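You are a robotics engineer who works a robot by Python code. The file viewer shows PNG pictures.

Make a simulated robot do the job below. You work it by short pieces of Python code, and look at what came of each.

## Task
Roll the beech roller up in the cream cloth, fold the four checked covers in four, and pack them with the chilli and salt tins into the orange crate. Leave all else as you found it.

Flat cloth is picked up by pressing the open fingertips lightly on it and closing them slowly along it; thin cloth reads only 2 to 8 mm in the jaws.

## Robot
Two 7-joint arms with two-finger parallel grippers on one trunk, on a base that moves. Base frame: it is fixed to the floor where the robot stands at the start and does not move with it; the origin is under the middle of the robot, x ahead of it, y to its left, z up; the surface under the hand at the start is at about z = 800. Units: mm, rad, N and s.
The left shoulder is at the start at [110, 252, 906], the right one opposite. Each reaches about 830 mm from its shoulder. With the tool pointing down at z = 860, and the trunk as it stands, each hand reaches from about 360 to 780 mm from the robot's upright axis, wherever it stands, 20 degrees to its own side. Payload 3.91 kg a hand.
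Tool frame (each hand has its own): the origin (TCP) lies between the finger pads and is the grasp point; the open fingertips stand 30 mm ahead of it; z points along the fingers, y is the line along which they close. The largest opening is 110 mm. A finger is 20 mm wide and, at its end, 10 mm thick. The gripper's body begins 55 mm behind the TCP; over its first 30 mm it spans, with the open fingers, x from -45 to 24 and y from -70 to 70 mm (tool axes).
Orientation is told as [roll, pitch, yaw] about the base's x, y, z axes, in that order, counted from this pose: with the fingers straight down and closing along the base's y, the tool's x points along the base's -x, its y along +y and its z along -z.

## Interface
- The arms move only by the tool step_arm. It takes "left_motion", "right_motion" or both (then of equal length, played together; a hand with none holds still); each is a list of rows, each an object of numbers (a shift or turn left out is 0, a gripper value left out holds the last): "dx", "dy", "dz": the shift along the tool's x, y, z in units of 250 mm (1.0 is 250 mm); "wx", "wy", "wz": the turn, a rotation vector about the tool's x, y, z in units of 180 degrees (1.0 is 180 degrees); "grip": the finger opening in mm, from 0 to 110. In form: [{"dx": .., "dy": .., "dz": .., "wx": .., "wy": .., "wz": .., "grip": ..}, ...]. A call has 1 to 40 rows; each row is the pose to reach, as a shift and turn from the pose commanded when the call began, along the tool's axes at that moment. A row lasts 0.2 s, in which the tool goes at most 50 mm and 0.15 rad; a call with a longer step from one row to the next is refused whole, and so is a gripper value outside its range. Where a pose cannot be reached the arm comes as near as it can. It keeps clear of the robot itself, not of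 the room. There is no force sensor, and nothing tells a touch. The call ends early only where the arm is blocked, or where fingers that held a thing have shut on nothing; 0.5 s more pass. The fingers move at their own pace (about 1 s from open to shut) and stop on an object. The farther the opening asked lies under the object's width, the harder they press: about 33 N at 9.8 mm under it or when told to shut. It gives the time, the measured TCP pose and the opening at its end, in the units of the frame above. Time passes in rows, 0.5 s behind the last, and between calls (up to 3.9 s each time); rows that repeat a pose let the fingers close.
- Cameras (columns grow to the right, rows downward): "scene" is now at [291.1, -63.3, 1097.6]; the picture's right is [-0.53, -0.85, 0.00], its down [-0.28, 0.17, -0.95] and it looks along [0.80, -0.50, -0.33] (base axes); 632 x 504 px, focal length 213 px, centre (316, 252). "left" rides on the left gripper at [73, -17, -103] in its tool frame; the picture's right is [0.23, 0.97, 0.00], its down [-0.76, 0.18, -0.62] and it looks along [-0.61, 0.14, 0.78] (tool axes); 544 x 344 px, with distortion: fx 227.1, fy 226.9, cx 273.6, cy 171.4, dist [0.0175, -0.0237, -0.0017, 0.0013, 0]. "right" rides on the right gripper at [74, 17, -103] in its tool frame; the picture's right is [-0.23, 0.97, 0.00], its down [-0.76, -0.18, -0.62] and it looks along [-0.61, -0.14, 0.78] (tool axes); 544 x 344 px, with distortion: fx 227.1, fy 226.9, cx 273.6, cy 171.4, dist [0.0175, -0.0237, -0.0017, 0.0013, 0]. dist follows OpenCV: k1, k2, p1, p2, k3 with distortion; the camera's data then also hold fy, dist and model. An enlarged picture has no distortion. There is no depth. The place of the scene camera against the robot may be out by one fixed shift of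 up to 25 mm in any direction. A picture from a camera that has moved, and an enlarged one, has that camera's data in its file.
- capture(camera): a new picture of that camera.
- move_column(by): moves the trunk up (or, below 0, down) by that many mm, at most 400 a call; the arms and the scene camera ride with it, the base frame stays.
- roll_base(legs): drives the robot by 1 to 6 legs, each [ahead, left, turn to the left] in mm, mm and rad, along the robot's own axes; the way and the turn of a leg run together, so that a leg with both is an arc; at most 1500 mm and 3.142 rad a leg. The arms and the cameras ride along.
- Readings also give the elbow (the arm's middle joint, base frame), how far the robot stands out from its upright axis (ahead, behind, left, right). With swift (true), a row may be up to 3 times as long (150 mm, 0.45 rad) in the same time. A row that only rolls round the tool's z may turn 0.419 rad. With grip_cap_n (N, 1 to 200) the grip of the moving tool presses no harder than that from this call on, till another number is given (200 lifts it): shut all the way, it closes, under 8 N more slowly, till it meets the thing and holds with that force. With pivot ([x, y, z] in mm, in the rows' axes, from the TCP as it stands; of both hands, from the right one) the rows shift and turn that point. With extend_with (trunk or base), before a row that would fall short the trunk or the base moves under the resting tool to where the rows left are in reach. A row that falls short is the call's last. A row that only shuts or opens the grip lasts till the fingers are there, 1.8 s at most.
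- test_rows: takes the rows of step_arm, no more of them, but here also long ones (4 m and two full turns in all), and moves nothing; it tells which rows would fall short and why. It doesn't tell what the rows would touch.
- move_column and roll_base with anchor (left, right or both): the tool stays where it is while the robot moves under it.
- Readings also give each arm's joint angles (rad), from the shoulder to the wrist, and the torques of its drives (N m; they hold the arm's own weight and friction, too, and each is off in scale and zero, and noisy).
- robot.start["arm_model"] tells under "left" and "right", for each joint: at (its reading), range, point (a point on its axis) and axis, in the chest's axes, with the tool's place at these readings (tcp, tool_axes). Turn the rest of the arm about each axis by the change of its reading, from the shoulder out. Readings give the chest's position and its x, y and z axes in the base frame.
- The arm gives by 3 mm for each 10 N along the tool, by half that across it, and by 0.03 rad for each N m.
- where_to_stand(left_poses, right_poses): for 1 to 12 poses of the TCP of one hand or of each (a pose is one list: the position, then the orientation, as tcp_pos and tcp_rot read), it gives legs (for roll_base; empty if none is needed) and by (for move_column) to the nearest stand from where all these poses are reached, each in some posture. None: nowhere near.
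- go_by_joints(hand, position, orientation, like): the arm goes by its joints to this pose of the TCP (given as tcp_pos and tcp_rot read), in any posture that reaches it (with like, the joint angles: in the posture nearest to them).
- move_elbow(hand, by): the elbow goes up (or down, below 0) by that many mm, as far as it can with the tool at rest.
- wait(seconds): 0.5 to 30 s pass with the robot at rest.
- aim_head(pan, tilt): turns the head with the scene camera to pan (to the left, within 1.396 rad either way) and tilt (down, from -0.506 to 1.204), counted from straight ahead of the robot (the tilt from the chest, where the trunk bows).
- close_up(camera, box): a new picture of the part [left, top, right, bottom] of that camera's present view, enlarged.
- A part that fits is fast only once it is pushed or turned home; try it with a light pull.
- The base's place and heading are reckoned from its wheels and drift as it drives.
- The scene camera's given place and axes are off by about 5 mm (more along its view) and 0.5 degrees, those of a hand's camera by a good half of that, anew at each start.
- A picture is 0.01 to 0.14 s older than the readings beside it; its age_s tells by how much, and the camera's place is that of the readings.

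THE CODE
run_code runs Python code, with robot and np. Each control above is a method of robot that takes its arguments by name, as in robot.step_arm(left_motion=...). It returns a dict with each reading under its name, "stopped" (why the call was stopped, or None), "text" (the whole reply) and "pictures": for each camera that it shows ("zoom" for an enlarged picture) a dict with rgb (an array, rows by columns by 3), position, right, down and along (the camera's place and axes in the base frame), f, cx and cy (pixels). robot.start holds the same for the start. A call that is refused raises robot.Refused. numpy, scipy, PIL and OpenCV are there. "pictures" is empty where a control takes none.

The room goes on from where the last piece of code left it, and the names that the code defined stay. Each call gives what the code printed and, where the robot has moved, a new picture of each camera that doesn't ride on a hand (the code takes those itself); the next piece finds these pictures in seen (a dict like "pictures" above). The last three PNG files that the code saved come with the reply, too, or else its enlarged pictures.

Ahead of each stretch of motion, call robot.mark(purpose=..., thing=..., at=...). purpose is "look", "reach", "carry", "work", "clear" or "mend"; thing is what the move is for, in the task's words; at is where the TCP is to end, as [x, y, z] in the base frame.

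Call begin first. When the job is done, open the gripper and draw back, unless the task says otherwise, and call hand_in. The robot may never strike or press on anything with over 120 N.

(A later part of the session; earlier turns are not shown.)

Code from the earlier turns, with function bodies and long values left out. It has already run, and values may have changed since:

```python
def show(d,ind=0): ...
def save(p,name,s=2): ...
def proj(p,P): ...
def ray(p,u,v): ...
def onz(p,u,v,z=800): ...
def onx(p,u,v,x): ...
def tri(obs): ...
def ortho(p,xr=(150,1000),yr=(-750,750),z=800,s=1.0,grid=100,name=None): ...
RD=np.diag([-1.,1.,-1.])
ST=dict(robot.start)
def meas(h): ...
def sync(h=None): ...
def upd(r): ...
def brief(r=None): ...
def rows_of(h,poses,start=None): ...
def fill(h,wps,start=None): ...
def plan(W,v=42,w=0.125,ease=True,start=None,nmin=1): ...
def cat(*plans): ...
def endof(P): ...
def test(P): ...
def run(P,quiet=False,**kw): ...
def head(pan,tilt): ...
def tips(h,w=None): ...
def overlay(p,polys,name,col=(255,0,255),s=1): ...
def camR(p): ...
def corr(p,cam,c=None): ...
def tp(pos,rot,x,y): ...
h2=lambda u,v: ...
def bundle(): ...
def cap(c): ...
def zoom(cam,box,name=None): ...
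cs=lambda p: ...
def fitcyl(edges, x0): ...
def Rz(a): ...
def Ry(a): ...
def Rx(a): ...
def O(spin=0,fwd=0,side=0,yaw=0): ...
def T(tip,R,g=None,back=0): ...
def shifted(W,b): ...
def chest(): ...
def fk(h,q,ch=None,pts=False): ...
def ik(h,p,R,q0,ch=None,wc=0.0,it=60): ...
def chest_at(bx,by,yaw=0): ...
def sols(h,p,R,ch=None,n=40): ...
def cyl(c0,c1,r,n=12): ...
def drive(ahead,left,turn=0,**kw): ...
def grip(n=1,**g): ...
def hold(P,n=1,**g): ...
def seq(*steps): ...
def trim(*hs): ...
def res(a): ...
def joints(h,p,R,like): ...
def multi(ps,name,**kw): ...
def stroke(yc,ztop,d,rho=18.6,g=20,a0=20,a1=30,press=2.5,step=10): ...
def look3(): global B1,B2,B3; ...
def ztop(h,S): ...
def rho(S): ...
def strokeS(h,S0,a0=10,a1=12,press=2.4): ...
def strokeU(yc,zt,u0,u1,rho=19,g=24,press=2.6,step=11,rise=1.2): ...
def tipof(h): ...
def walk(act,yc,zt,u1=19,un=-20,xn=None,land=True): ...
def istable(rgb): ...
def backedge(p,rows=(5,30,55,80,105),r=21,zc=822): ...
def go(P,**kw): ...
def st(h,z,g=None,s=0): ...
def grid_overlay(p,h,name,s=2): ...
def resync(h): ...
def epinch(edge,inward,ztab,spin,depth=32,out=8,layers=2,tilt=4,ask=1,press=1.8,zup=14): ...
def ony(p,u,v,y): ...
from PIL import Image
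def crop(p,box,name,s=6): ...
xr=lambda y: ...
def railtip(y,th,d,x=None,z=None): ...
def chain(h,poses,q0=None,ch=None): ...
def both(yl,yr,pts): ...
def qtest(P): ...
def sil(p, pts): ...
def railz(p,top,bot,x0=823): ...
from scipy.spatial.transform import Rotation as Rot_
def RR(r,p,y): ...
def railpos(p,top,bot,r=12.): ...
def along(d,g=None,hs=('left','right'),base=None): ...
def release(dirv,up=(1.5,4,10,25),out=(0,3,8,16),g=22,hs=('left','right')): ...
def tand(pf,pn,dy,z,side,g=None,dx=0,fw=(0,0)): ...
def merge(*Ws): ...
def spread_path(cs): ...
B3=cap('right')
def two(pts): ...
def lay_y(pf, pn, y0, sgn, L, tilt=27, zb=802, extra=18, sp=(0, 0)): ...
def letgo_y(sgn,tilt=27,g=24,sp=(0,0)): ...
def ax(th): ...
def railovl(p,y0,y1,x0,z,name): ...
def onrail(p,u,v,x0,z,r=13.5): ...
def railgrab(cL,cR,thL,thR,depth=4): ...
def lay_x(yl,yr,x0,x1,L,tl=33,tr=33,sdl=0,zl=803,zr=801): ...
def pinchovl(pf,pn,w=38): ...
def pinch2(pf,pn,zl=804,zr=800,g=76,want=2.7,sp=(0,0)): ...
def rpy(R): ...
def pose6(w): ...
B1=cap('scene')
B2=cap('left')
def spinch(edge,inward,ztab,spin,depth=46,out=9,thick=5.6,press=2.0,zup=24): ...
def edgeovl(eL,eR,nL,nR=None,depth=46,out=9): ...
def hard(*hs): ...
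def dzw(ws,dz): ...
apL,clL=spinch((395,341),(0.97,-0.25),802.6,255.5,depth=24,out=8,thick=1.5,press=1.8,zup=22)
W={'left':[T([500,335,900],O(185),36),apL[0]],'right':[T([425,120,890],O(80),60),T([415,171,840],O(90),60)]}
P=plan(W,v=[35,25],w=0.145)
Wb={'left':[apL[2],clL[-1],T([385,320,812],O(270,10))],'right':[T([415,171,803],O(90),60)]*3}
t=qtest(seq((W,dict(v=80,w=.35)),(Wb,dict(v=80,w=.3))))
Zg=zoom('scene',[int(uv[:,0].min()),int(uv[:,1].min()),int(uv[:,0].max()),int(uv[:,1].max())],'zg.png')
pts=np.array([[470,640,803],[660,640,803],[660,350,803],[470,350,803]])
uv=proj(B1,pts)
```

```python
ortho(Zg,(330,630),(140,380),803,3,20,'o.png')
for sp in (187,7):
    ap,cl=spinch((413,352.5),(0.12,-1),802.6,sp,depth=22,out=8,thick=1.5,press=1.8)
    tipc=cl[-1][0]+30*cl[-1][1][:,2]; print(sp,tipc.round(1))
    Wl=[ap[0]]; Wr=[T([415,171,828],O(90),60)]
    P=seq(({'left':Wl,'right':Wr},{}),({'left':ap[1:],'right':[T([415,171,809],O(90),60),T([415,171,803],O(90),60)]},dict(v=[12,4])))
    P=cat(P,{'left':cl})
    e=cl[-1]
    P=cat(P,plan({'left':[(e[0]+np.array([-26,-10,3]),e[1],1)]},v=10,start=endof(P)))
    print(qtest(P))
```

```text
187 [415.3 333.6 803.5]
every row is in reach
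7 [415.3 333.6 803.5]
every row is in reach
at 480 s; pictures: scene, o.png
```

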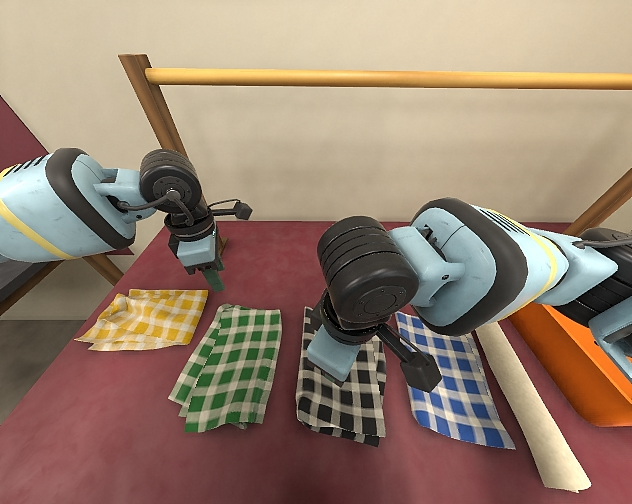

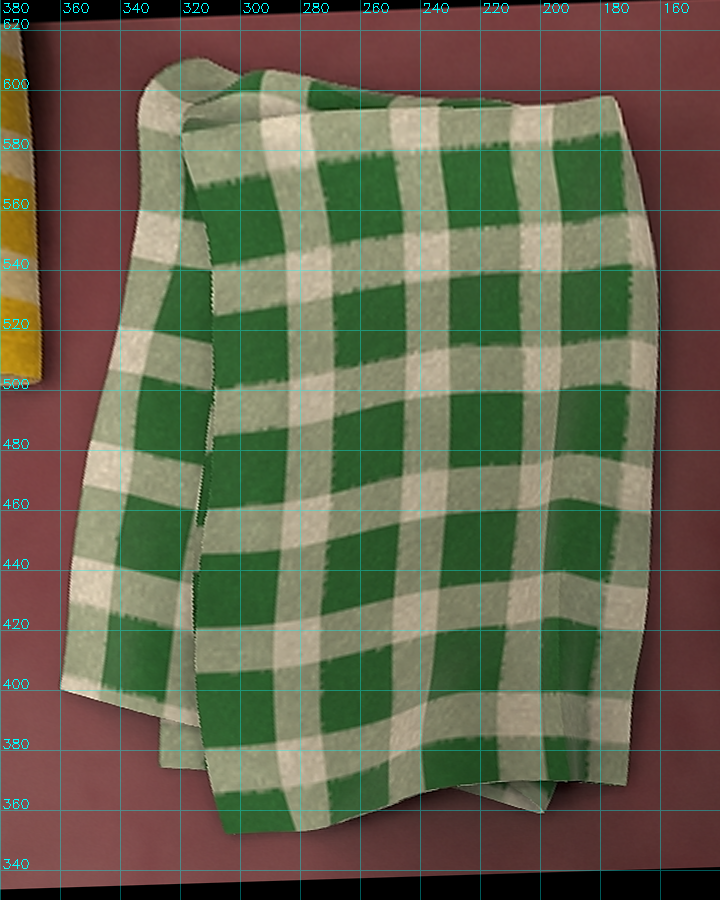

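```python
robot.mark(purpose='mend',thing='green checked cover',at=[415,340,833])
ap,cl=spinch((413,354),(0.12,-1),802.6,187,depth=22,out=8,thick=1.5,press=1.8)
go(plan({'left':[T([480,325,880],O(150),34),ap[0]],'right':[T([425,130,880],O(78),55),T([415,171,828],O(90),60)]}))
look3()
a=ortho(B2,(340,500),(270,400),804,4,20); b=ortho(B3,(340,500),(110,240),808,4,20)
Image.fromarray(np.hstack([a,b])).save('o.png')
```

```text
12 rows: every row is in reach
TEXT ["left joints allow a turn about the tool's z of: [4.363, -1.745]", "right joints allow a turn about the tool's z of: [2.793, -3.316]"]
left [413.4 348.8 854.9] [   2.9    0.  -173. ] w 31.0 err [-0.3  0.3 -0.6] 0.001 q [1.731, 1.244, -1.587, 2.426, -1.861, 1.396, 1.3] el [269.9, 628.0, 1091.9]
right [414.5 170.  857.6] [ 0.2 -0.1 89.8] w 58.8 err [-0.5 -1.  -0.4] 0.006 q [1.778, -0.044, -1.614, 1.801, 1.309, -1.597, 0.302] el [477.9, -132.0, 1047.0]
t 482.7 base [89.9, 65.9, 0.027] chest [135.9, 67.4, 1143.3] [0.8907, 0.02, -0.4541] trunk [-398.0, 117.0] head [0.002, 0.782]
at 483 s; pictures: scene, l.png, r.png, o.png
```

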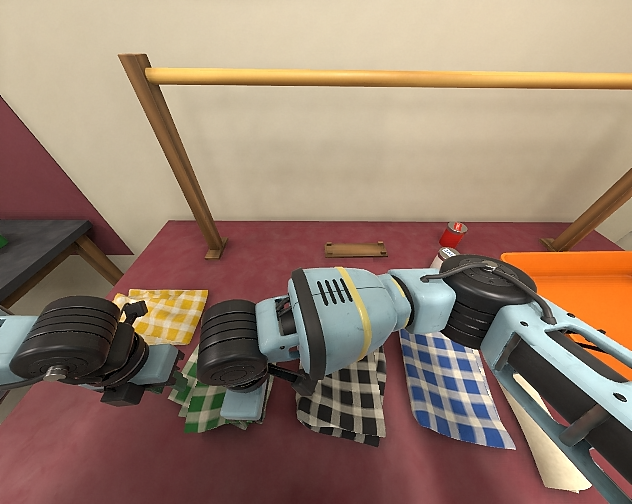

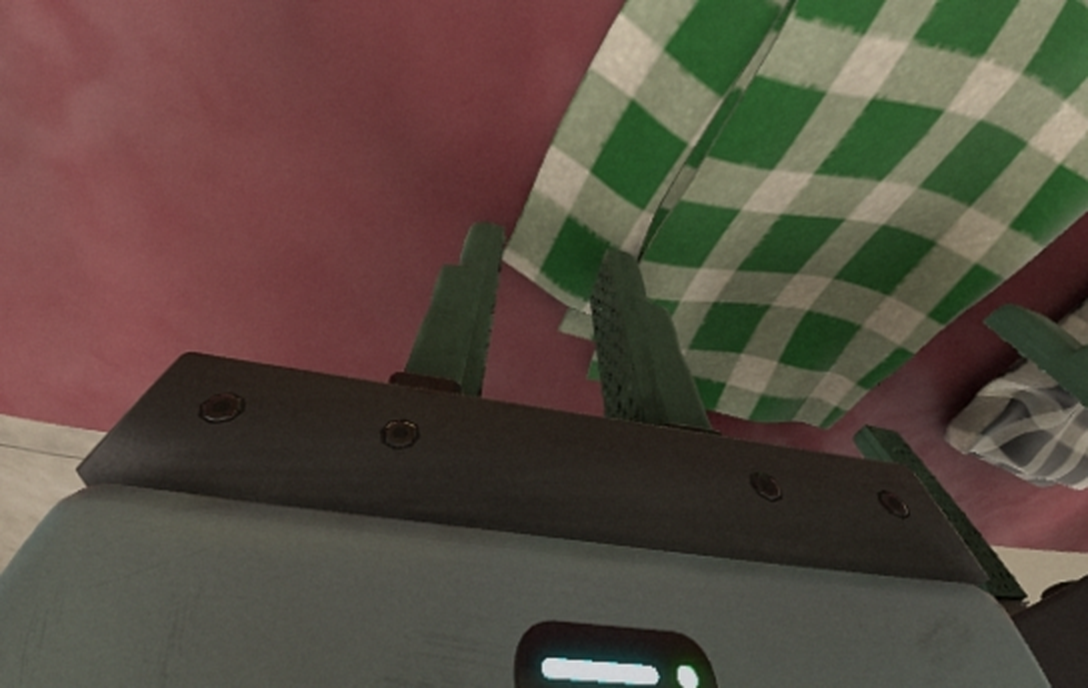

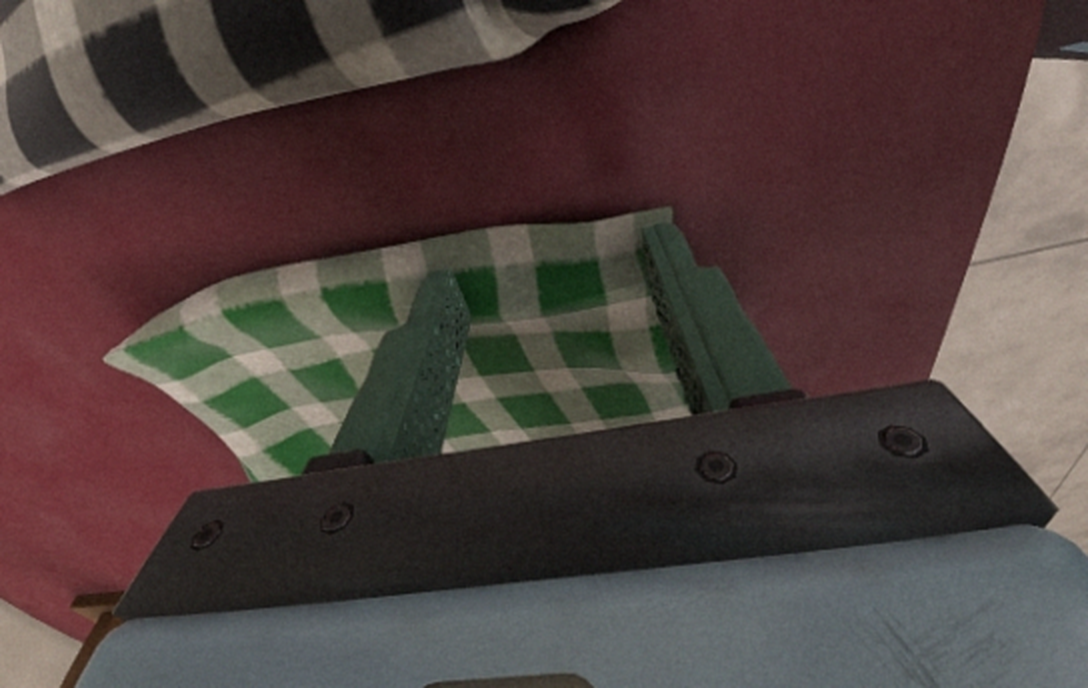

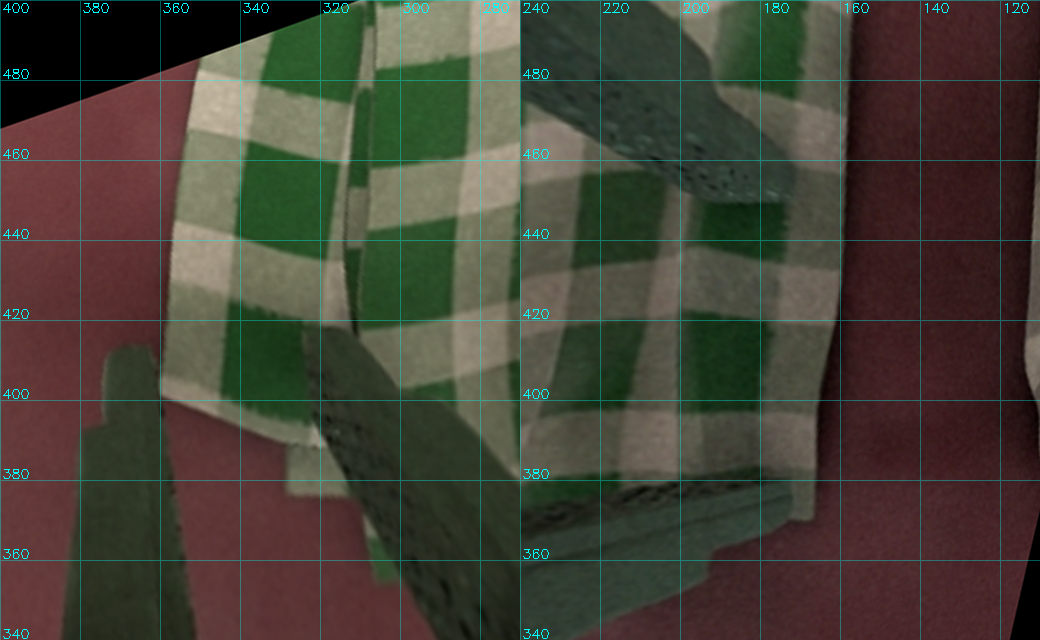

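```python
ap,cl=spinch((413,359),(0.10,-1),802.8,186,depth=22,out=8,thick=1.5,press=1.8)
trim()
P=plan({'left':ap[1:],'right':[T([415,173,809],O(90),60),T([415,173,802.5],O(90),60)]},v=[12,4])
go(P)
run({'left':cl})
look3()
```

```text
5 rows: every row is in reach
TEXT ["left joints allow a turn about the tool's z of: [4.189, -1.745]", "right joints allow a turn about the tool's z of: [2.967, -3.316]"]
left [413.5 353.6 833.1] [   2.8    0.2 -174. ] w 31.2 err [-0.   0.1  1.4] 0.003 q [1.682, 1.246, -1.611, 2.396, -1.922, 1.353, 1.265] el [267.1, 628.0, 1085.1]
right [415.2 173.4 834.7] [ 0.  -0.2 89.7] w 58.8 err [0.2 0.4 2.2] 0.007 q [1.756, -0.052, -1.66, 1.768, 1.274, -1.553, 0.291] el [474.8, -129.9, 1038.2]
t 483.8 base [89.9, 65.9, 0.027] chest [135.7, 67.3, 1143.0] [0.8906, 0.0201, -0.4543] trunk [-398.0, 117.0] head [0.002, 0.782]
TEXT ["left joints allow a turn about the tool's z of: [4.189, -1.745]"]
left [414.7 345.8 834. ] [  11.     0.1 -173.9] w 0.0 err [0.4 0.  0.8] 0.004 q [1.649, 1.306, -1.583, 2.388, -1.861, 1.201, 1.182] el [247.9, 635.1, 1088.9]
right [415.  173.6 834.6] [ 0.  -0.2 89.7] w 58.8 err [0.  0.6 2.1] 0.007 q [1.756, -0.054, -1.662, 1.768, 1.274, -1.553, 0.291] el [474.8, -129.9, 1038.2]
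t 485.5 base [89.9, 65.9, 0.027] chest [135.8, 67.4, 1142.9] [0.8905, 0.02, -0.4546] trunk [-398.0, 117.0] head [0.002, 0.782]
at 486 s; pictures: scene, l.png, r.png
```

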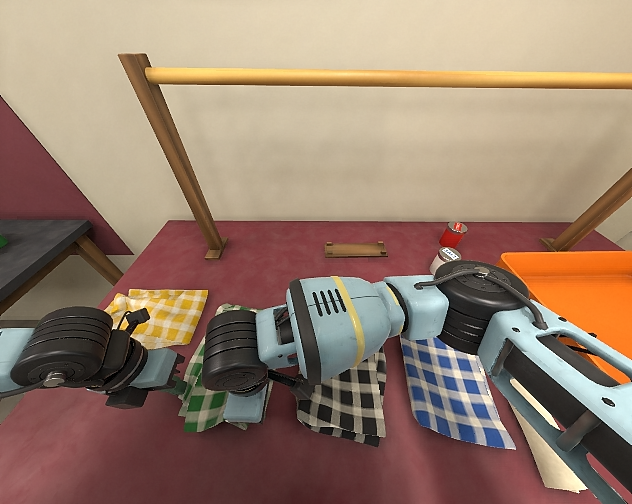

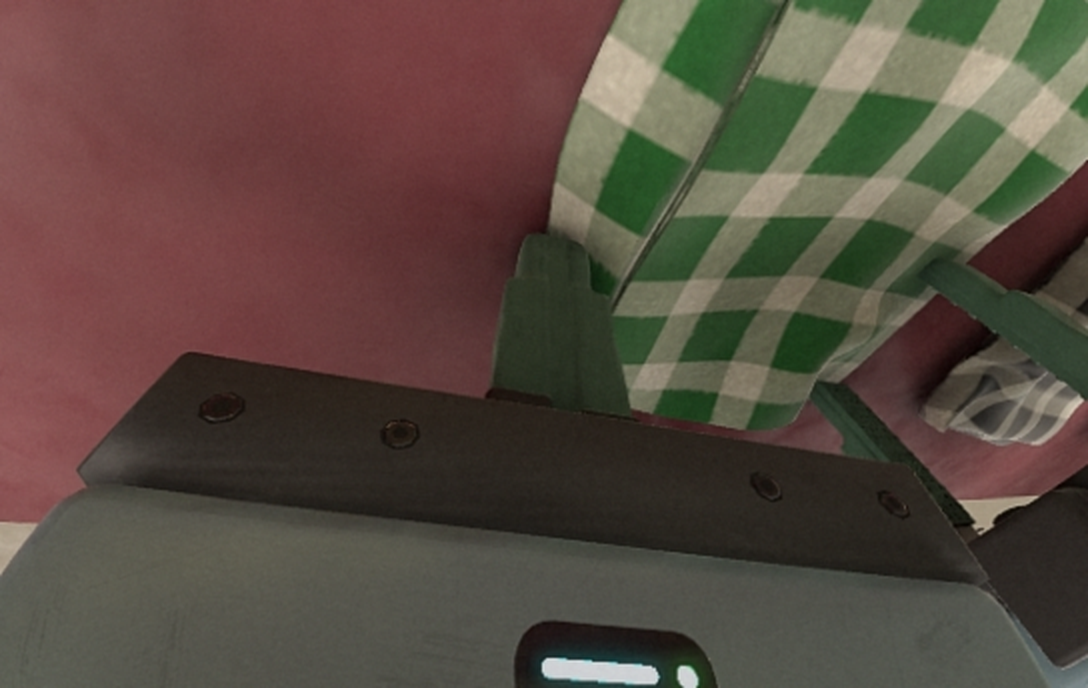

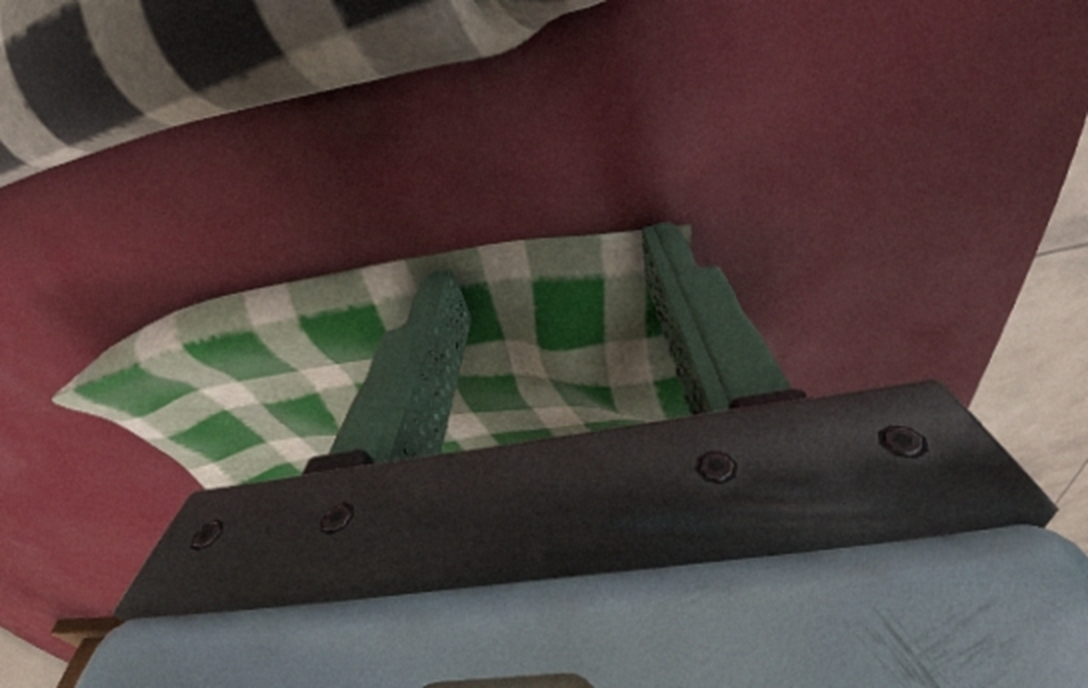

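```python
Z1=zoom('left',[230,70,350,190],'z1.png')
pts=np.array([[340,380,803],[470,380,803],[470,270,803],[340,270,803]]); uv=proj(B1,pts)
Z2=zoom('scene',[int(uv[:,0].min()),int(uv[:,1].min()),int(uv[:,0].max()),int(uv[:,1].max())],'z2.png')
Z3=zoom('scene',[140,290,290,450]); ortho(Z3,(330,630),(140,380),805,3,20,'o.png');
```

```text
at 486 s; pictures: z1.png, z2.png, o.png
```

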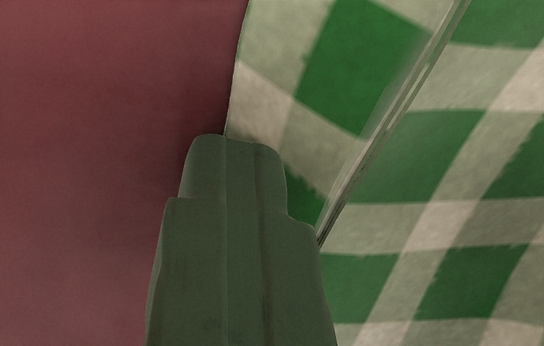

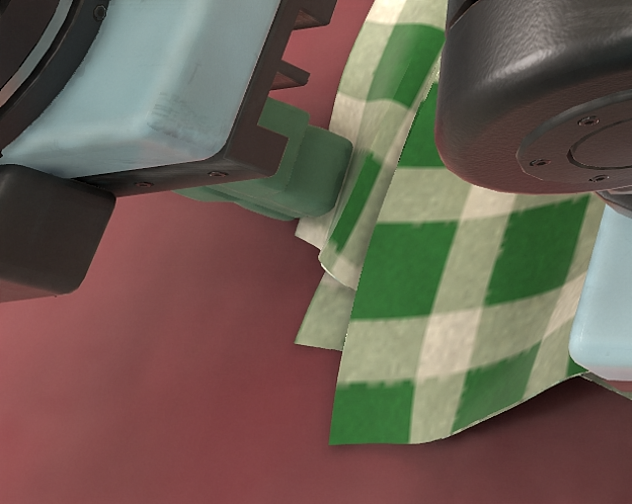

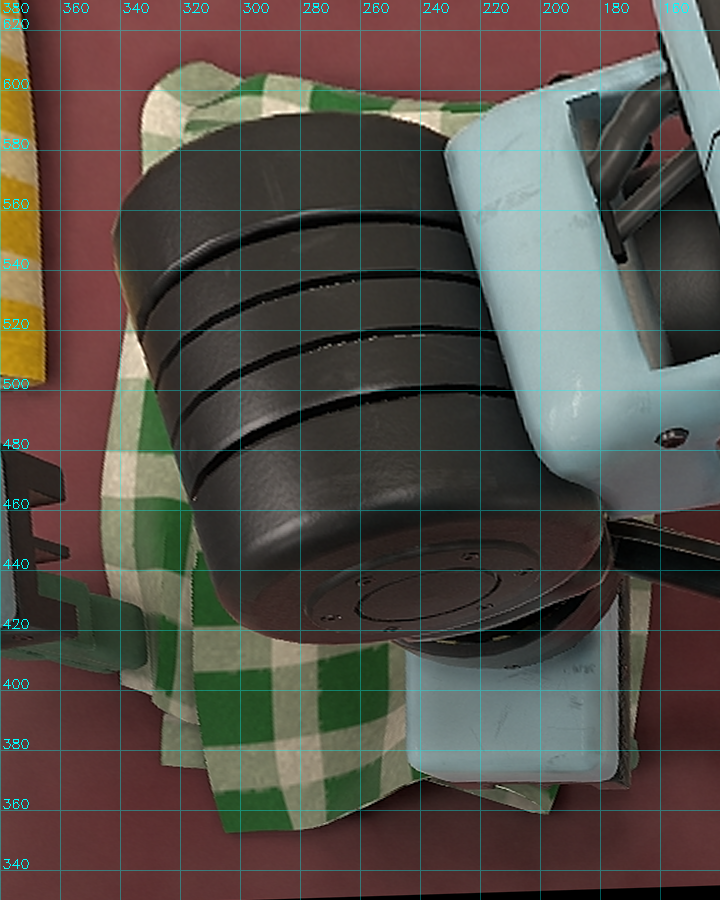

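```python
t=tipof('left'); print(t)
R=O(186,0,2)
P=seq(({'left':[T([414.5,339,801.5],R,1)]},dict(v=4,w=0.08)))
run(P)
run(plan({'left':[T([389,336,801.5],R,1)]},v=7))
B1=cap('scene'); Z3=zoom('scene',[140,290,290,450]); ortho(Z3,(330,630),(140,380),805,3,20,'o.png');
Z2=zoom('scene',[int(uv[:,0].min()),int(uv[:,1].min()),int(uv[:,0].max()),int(uv[:,1].max())],'z2.png')
B2=cap('left'); save(B2,'l.png')
```

```text
[414.9 340.1 803.7]
TEXT ["left joints allow a turn about the tool's z of: [4.363, -1.571]"]
left [415.4 337.9 833.7] [  -2.     0.3 -173.8] w 0.0 err [ 0.9 -0.1  2.2] 0.004 q [1.712, 1.136, -1.641, 2.398, -1.953, 1.461, 1.382] el [298.8, 612.0, 1077.9]
right [415.1 173.5 834.6] [ 0.  -0.2 89.7] w 58.8 err [0.1 0.5 2.1] 0.007 q [1.756, -0.054, -1.662, 1.766, 1.274, -1.552, 0.291] el [475.2, -128.9, 1038.0]
t 486.6 base [89.9, 65.9, 0.027] chest [135.8, 67.2, 1143.4] [0.8908, 0.0201, -0.454] trunk [-398.0, 117.0] head [0.002, 0.782]
TEXT ["left joints allow a turn about the tool's z of: [4.538, -1.571]"]
left [390.  335.2 833.2] [  -2.     0.4 -173.9] w 0.0 err [1.  0.2 1.7] 0.004 q [1.682, 1.161, -1.649, 2.48, -1.997, 1.471, 1.44] el [290.0, 615.9, 1075.9]
right [415.1 173.5 834.6] [ 0.  -0.2 89.7] w 58.8 err [0.1 0.5 2.1] 0.007 q [1.756, -0.054, -1.662, 1.766, 1.274, -1.552, 0.291] el [474.9, -130.1, 1037.9]
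t 488.0 base [89.9, 65.9, 0.027] chest [135.8, 67.4, 1143.3] [0.8908, 0.0201, -0.454] trunk [-398.0, 117.0] head [0.002, 0.782]
at 488 s; pictures: scene, o.png, z2.png, l.png
```

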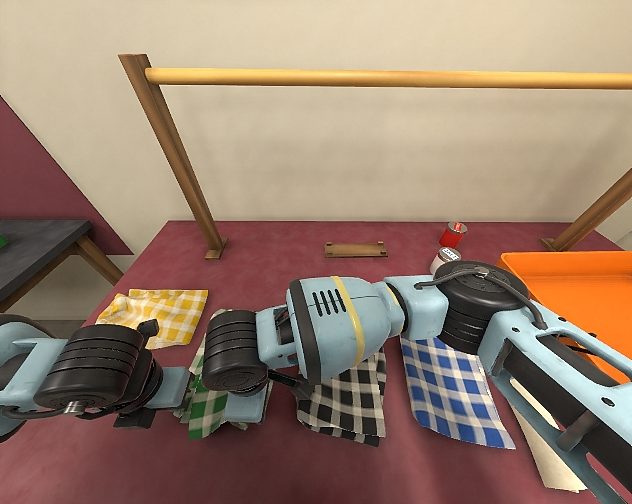

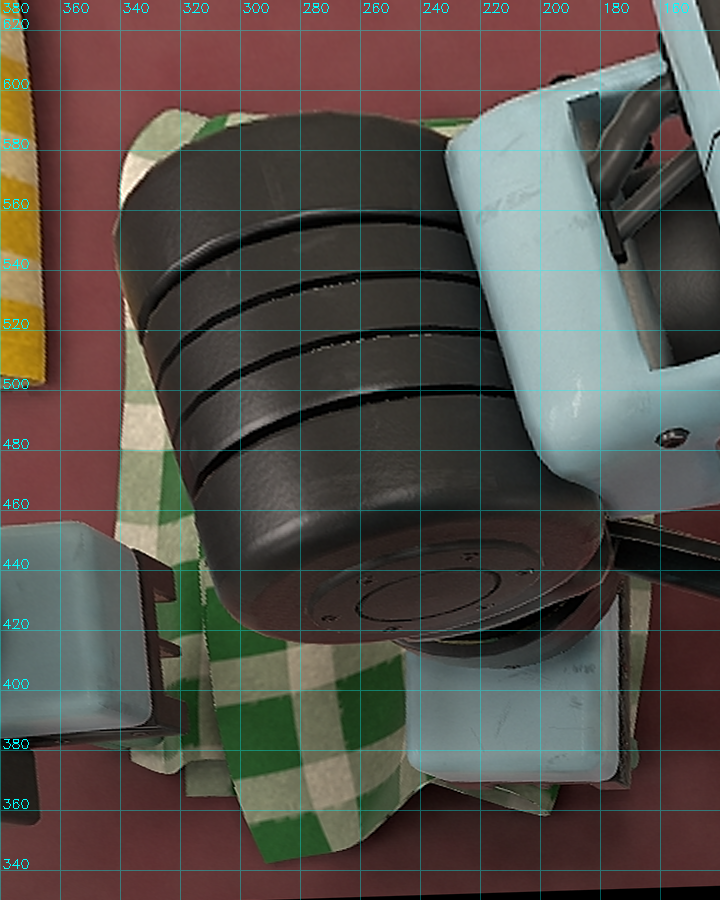

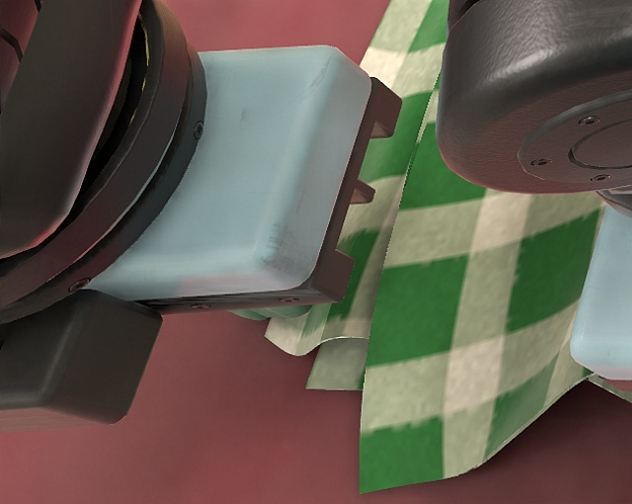

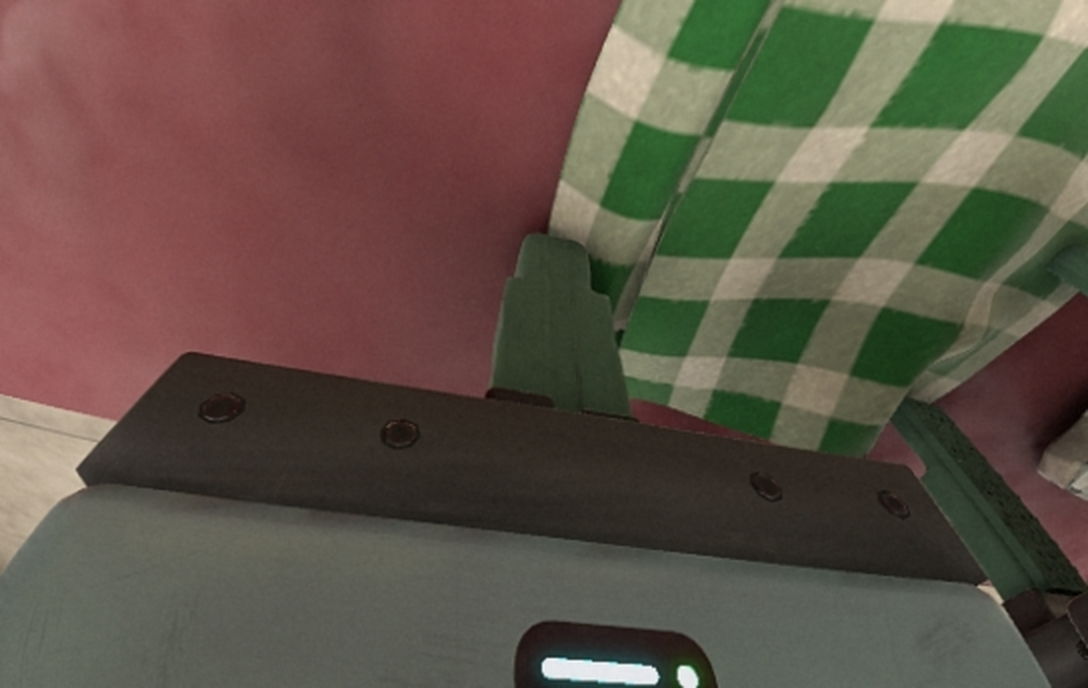

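```python
def relW(W,frm,to=None):
    "poses given in world for a base at frm=(x,y,th) -> equivalent poses for the present base"
    c,Rc=chest(); 
    b=to if to is not None else BASE()
    Rr=Rz(np.degrees(b[2]-frm[2]))
    f=lambda w:(np.r_[b[:2],0]+Rr@(np.array(w[0])-np.r_[frm[0],frm[1],0]),Rr@w[1],w[2])
    return {h:[f(w) for w in W[h]] for h in W}
print([k for k in ST.keys()])
```

```text
['stopped', 'text', 'time', 'left_tcp_pos', 'left_tcp_rot', 'left_gripper_width', 'left_joint angles', 'left_joint torques', 'left_elbow', 'right_tcp_pos', 'right_tcp_rot', 'right_gripper_width', 'right_joint angles', 'right_joint torques', 'right_elbow', 'trunk travel left (down, up)', 'robot x, y, heading', 'stands out', 'chest position', 'chest axes', 'head pan, tilt', 'pictures', 'arm_model', "left joints allow a turn about the tool's z of", "right joints allow a turn about the tool's z of", 'left hand out of reach, approached as far as the arm can', 'stopped in row 8 (right hand)', 'the right hand was carried 13.0 mm aside']
at 488 s; pictures: none, as the robot has not moved
```

```python
BASE=lambda: np.array(ST['robot x, y, heading'],float)
robot.mark(purpose='reach',thing='green checked cover',at=[578,305,885])
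W={'left':[T([390,337,830],O(186,0,0),1),T([470,335,872],O(225,0,-3),35),T([582,308,858],O(270,-5,-5),58)],
   'right':[T([415,173,830],O(90),60),T([490,175,872],O(90,-2,2),59),T([582,186,858],O(90,-5,5),58)]}
go(plan(W,v=[25,42,42]))
look3()
a=ortho(B2,(500,640),(240,370),807,4,20); b=ortho(B3,(500,640),(130,260),807,4,20)
Image.fromarray(np.hstack([a,b])).save('o.png')
```

```text
14 rows: every row is in reach
TEXT ["left joints allow a turn about the tool's z of: [5.411, -0.524]", "right joints allow a turn about the tool's z of: [3.316, -2.618]"]
left [585.  310.4 888.8] [ -5.1  -5.3 -89.8] w 58.8 err [ 0.4 -0.2  1. ] 0.006 q [1.829, 0.822, -1.456, 1.745, -1.592, 1.539, 2.461] el [386.0, 549.1, 1086.2]
right [584.7 183.1 887.9] [ 4.9 -5.1 89.7] w 58.8 err [ 0.1 -0.3  0.1] 0.007 q [1.843, -0.087, -1.468, 1.171, 1.449, -1.545, -0.302] el [480.9, -118.1, 1073.0]
t 491.3 base [89.9, 65.9, 0.027] chest [135.8, 67.1, 1144.2] [0.8913, 0.02, -0.453] trunk [-398.0, 117.0] head [0.002, 0.782]
at 491 s; pictures: scene, l.png, r.png, o.png
```

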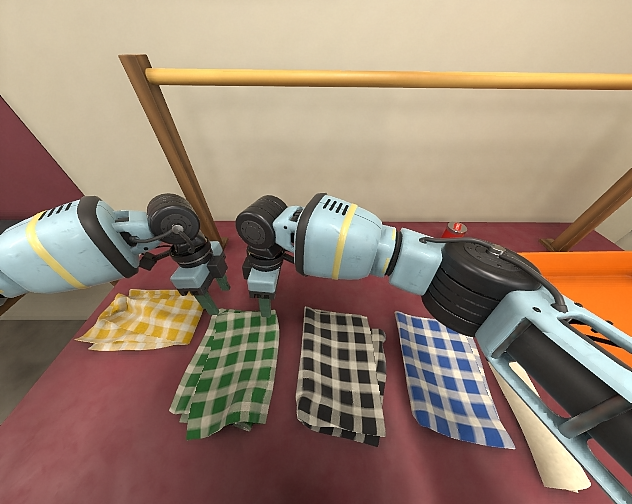

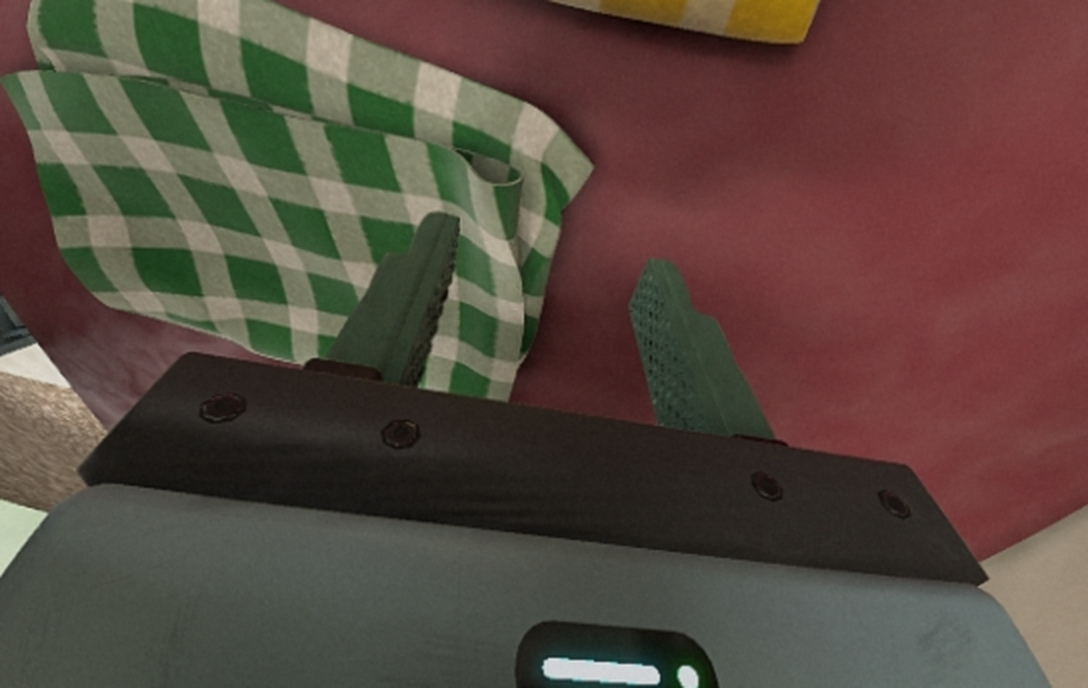

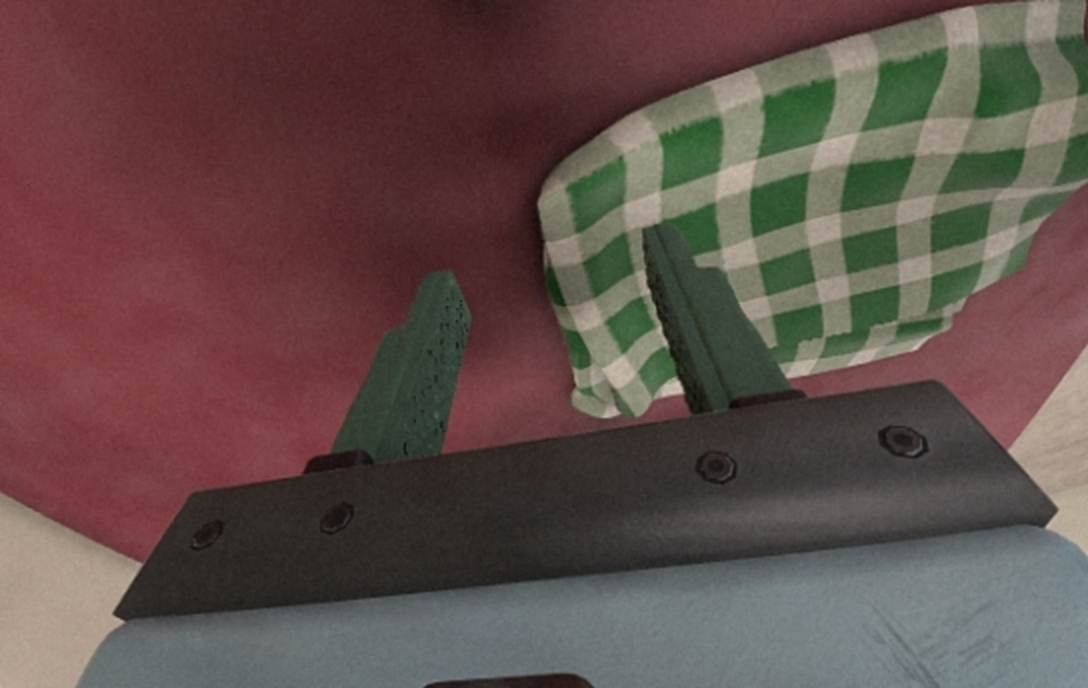

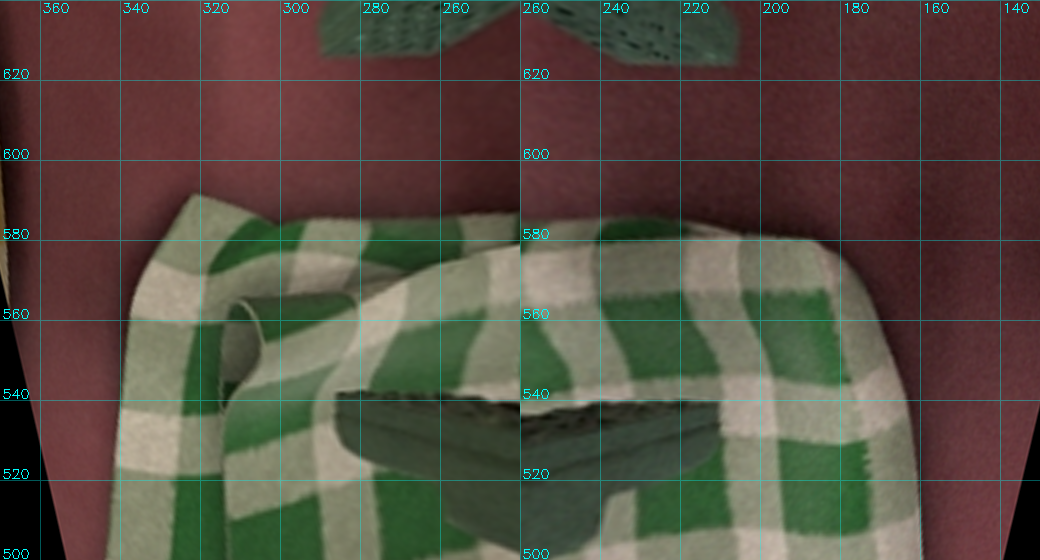

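```python
def spinch2(edge,inward,ztab,spin,depth=46,out=8,thick=6.2,clr=0.9,press=2.4,zup=22,splay=0,pmax=11):
    edge=np.array(edge,float); n=np.array(inward,float); n/=np.linalg.norm(n); n3=np.r_[n,0]
    def pose(g,gc,phi,dz=0,ask=None):
        c=edge+n*(depth-gc/2); z=ztab+thick-g/2*np.tan(np.radians(phi))-press+dz+7*abs(np.sin(np.radians(splay)))
        ax_=np.cross([0,0,-1.],n3); R=Rot_.from_rotvec(ax_*np.radians(phi)).as_matrix()@Rot_.from_rotvec(n3*np.radians(splay)).as_matrix()@O(spin)
        return T([c[0],c[1],z],R,g if ask is None else ask)
    ph=lambda g:min(pmax,np.degrees(np.arctan((thick-clr)/(g+8))))
    g0=depth+out; p0=ph(g0)
    ap=[pose(g0,g0,p0,zup),pose(g0,g0,p0,7),pose(g0,g0,p0)]
    gs=list(np.linspace(g0,16,int(np.ceil((g0-16)/7.5))+1))
    cl=[]
    for i,g in enumerate(gs):
        gn=gs[i+1] if i+1<len(gs) else 10
        cl.append(pose(g,gn,ph(g)))
    cl+= [pose(10,8,ph(10),0.5,1),pose(10,8,ph(10),1.2,1),pose(10,8,ph(10),2.0,1)]
    return ap,cl
def tipw(w): return w[0]+30*w[1][:,2]
for sl in (2,3,4):
    apL,clL=spinch2((587,300),(-1,0),803.5,270,depth=52,out=8,splay=sl)
    apR,clR=spinch2((587,188),(-1,0),801.5,90,depth=52,out=8,splay=-sl)
    print(sl,apL[-1][1][:,2].round(3),apR[-1][1][:,2].round(3),len(clL),len(clR))
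    P=cat(plan({'left':apL,'right':apR},v=[25,12,4]),{'left':clL,'right':clR})
    print(qtest(P))
```

```text
2 [-0.1 -0.  -1. ] [-0.1  0.  -1. ] 10 10
every row is in reach
3 [-0.1 -0.1 -1. ] [-0.1  0.1 -1. ] 10 10
every row is in reach
4 [-0.1 -0.1 -1. ] [-0.1  0.1 -1. ] 10 10
every row is in reach
at 491 s; pictures: scene
```

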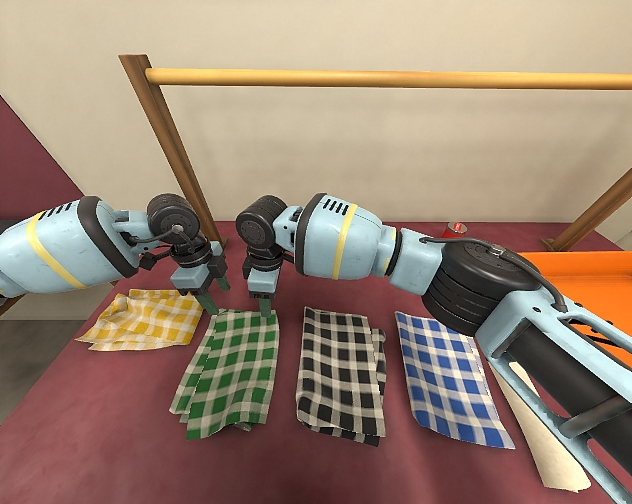

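```python
print(ST['stands out'])
def pair(c,ang,z,d=112,tilt=0,g=None,sp=3,zl=0,zr=-2):
    """two hands back to back; ang = direction from the right hand to the left hand (deg; 90: side by side, 0: left far).
    tilt>0: fingers point to ang-90 side (to -y when ang=0)"""
    u=np.array([np.cos(np.radians(ang)),np.sin(np.radians(ang))]); c=np.array(c,float)
    Rl=Rz(ang)@Rx(-tilt)@Ry(sp)@Rz(180)@RD; Rr=Rz(ang)@Rx(-tilt)@Ry(-sp)@RD
    return {'left':[T([*(c+u*d/2),z+zl],Rl,g)],'right':[T([*(c-u*d/2),z+zr],Rr,g)]}
w=pair((540,244),90,850,tilt=-11); print(w['left'][0][1][:,2].round(3),w['right'][0][1][:,2].round(3),clL[-1][1][:,2].round(3),clR[-1][1][:,2].round(3),tipw(clL[-1]),tipw(clR[-1]))
def laypath(xc,y0,L,zb,tilt=27,extra=6,ang=0,d=112):
    pts=[(-10,L+24,0.45),(8,L+3,0.65),(0.25*L+12,0.80*L,0.9),(0.62*L+extra*0.8,0.43*L,1),(L+extra-12,16,1)]
    v=np.array([-np.sin(np.radians(ang)),np.cos(np.radians(ang))])
    return [pair(np.array([xc,y0])+v*y,ang,zb+z,d,tilt*k) for y,z,k in pts]
apL,clL=spinch2((587,300),(-1,0),803.5,270,depth=52,out=8,splay=3)
apR,clR=spinch2((587,188),(-1,0),801.5,90,depth=52,out=8,splay=-3)
P0=cat(plan({'left':apL,'right':apR},v=[25,12,4]),{'left':clL,'right':clR})
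def sparse(P,k): return {h:P[h][k-1::k]+[P[h][-1]] for h in P}
for stand in [(130,-480,-0.25),(120,-500,-0.3),(110,-520,-0.15),(100,-470,-0.4)]:
    Wc=merge(pair((525,-700),3,1130,tilt=5),*laypath(525,-790,195,806,ang=3))
    Wrel=relW(Wc,stand)
    W=merge(pair((535,244),90,850,tilt=-8),pair((530,235),88,1000,tilt=0),pair((535,130),50,1075),{h:Wrel[h][:1] for h in Wrel},{h:Wrel[h][1:] for h in Wrel})
    P=cat(sparse(P0,8),plan(W,start=endof(P0)))
    print(stand,[tipw(Wrel[h][0]).round(0) for h in Wrel],qtest(P))
```

```text
[570.0, 290.0, 540.0, 310.0]
[-0.2 -0.1 -1. ] [-0.2  0.1 -1. ] [-0.2 -0.1 -1. ] [-0.2  0.1 -1. ] [539.  300.  808.8] [539.  188.  806.8]
(130, -480, -0.25) [array([ 583.,  -20., 1130.]), array([ 477.,  -56., 1128.])] left hand would fall short: row 21, 22, 23 (row 21: the arm would meet the robot's body; short by 34.0 mm and 0.017 rad; the last pose is in reach with the trunk moved by 100.0 mm; with extend_with the robot looks for a place from which the rows are in reach)
(120, -500, -0.3) [array([ 590.,   27., 1130.]), array([ 486.,  -14., 1128.])] every row is in reach
(110, -520, -0.15) [array([ 585.,  -25., 1130.]), array([ 476.,  -51., 1128.])] left hand would fall short: row 21, 22, 23 (row 21: the arm would meet the robot's body; short by 43.0 mm and 0.035 rad; the last pose is in reach with the trunk moved by 100.0 mm; with extend_with the robot looks for a place from which the rows are in reach)
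(100, -470, -0.4) [array([ 622.,   58., 1130.]), array([ 522.,    7., 1128.])] every row is in reach
at 491 s; pictures: scene
```

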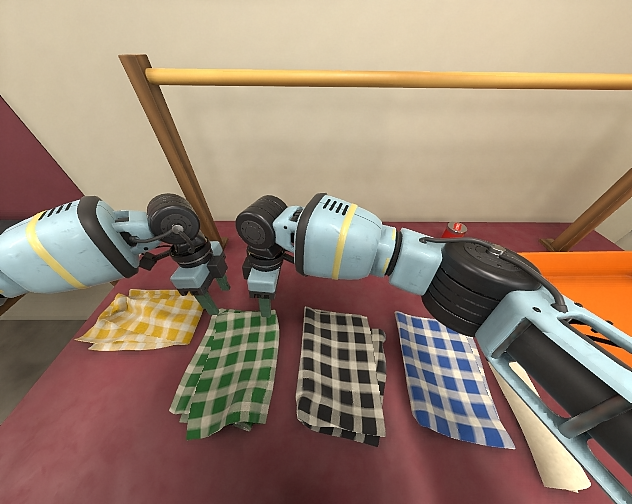

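```python
robot.mark(purpose='reach',thing='green checked cover',at=[565,244,834])
go(plan({'left':apL,'right':apR},v=[25,12,4]))
look3()
```

```text
6 rows: every row is in reach
TEXT ["left joints allow a turn about the tool's z of: [5.411, -0.524]", "right joints allow a turn about the tool's z of: [3.316, -2.618]"]
left [567.7 301.3 837.1] [ -4.4  -2.9 -89.7] w 58.8 err [ 0.4 -0.3  1.9] 0.002 q [1.772, 0.81, -1.536, 1.791, -1.695, 1.457, 2.531] el [384.9, 545.1, 1068.0]
right [567.2 186.5 834.9] [ 4.7 -3.2 89.6] w 58.8 err [-0.1  0.1  1.7] 0.006 q [1.775, -0.106, -1.546, 1.171, 1.4, -1.484, -0.269] el [474.0, -111.8, 1048.0]
t 492.8 base [89.9, 65.9, 0.027] chest [135.8, 67.4, 1143.0] [0.8907, 0.02, -0.4542] trunk [-398.0, 117.0] head [0.002, 0.782]
at 493 s; pictures: scene, l.png, r.png
```

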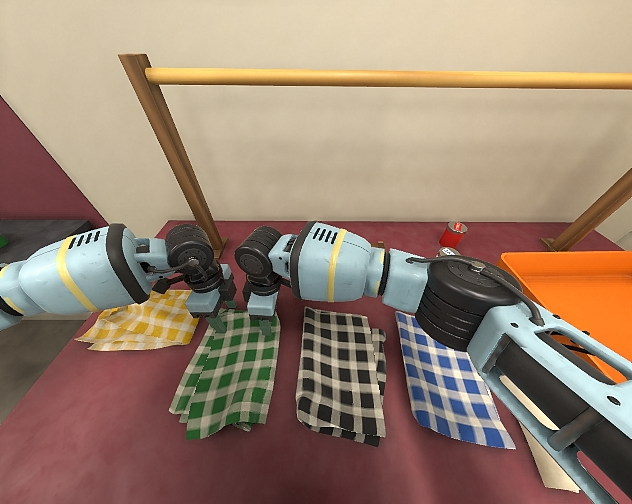

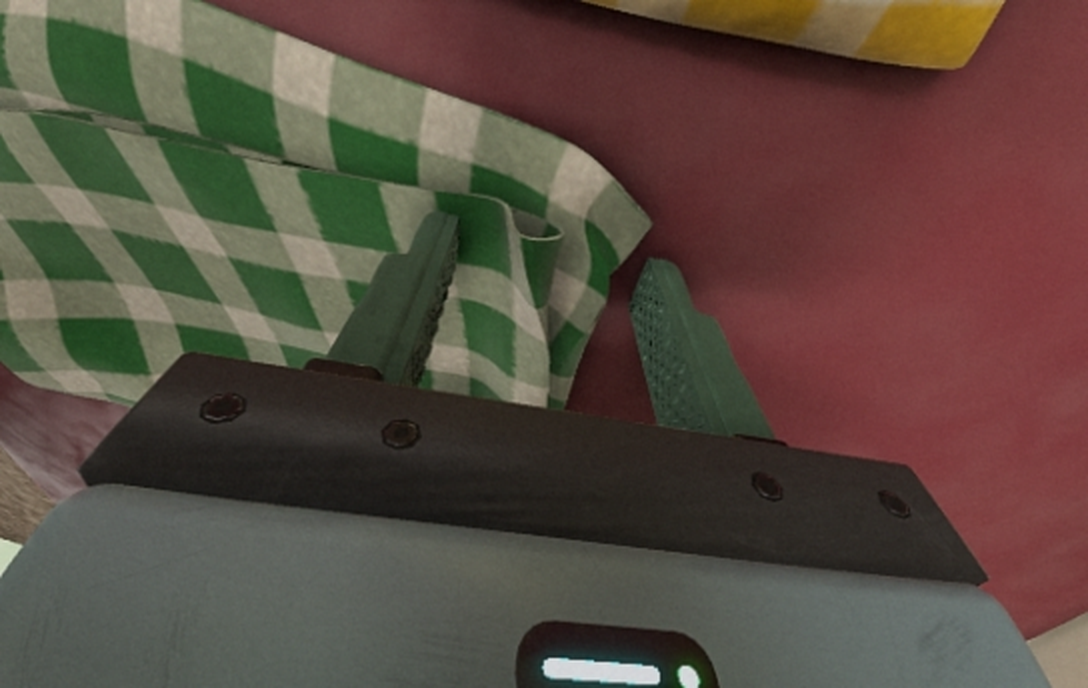

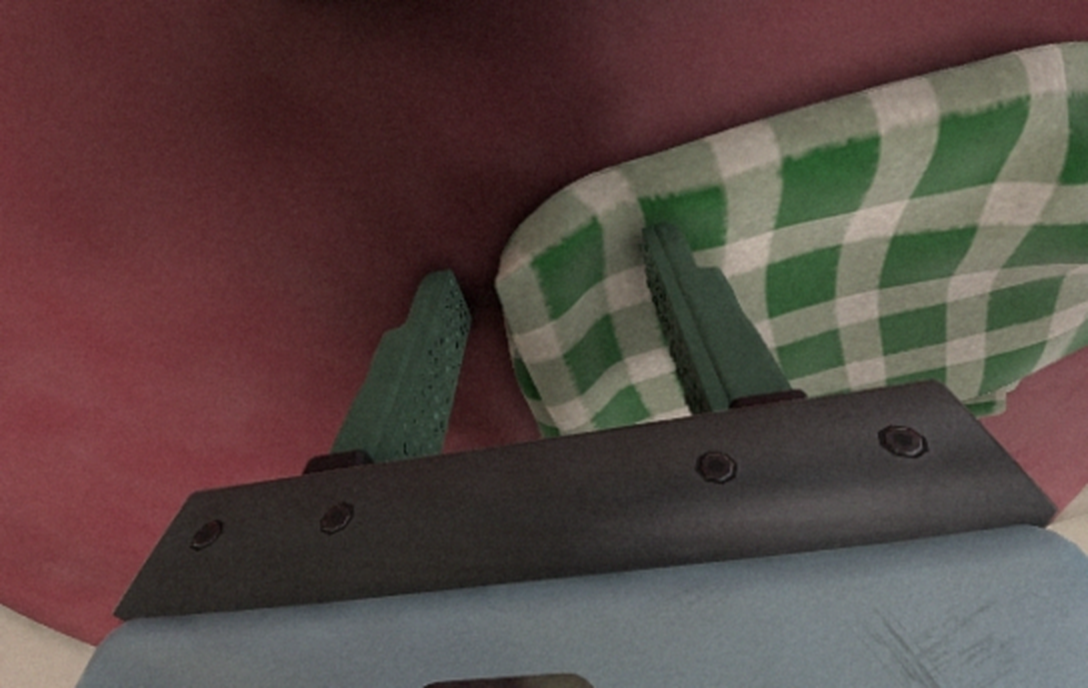

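```python
run({'left':dzw(clL,-0.6),'right':dzw(clR,-0.7)})
look3()
```

```text
TEXT ["left joints allow a turn about the tool's z of: [5.411, -0.349]", "right joints allow a turn about the tool's z of: [3.316, -2.618]"]
left [544.5 300.3 838.8] [-11.3  -3.1 -89.5] w 4.8 err [-0.2 -1.3  1.3] 0.006 q [1.765, 0.808, -1.529, 1.791, -1.6, 1.525, 2.527] el [385.2, 545.0, 1066.0]
right [544.3 187.3 836.5] [11.3 -3.5 89.2] w 4.8 err [-0.4  0.9  1.1] 0.012 q [1.747, -0.105, -1.508, 1.178, 1.471, -1.534, -0.271] el [472.0, -113.1, 1040.0]
t 495.2 base [89.9, 65.9, 0.027] chest [135.8, 67.4, 1142.9] [0.8906, 0.02, -0.4543] trunk [-398.0, 117.0] head [0.002, 0.782]
at 495 s; pictures: scene, l.png, r.png
```

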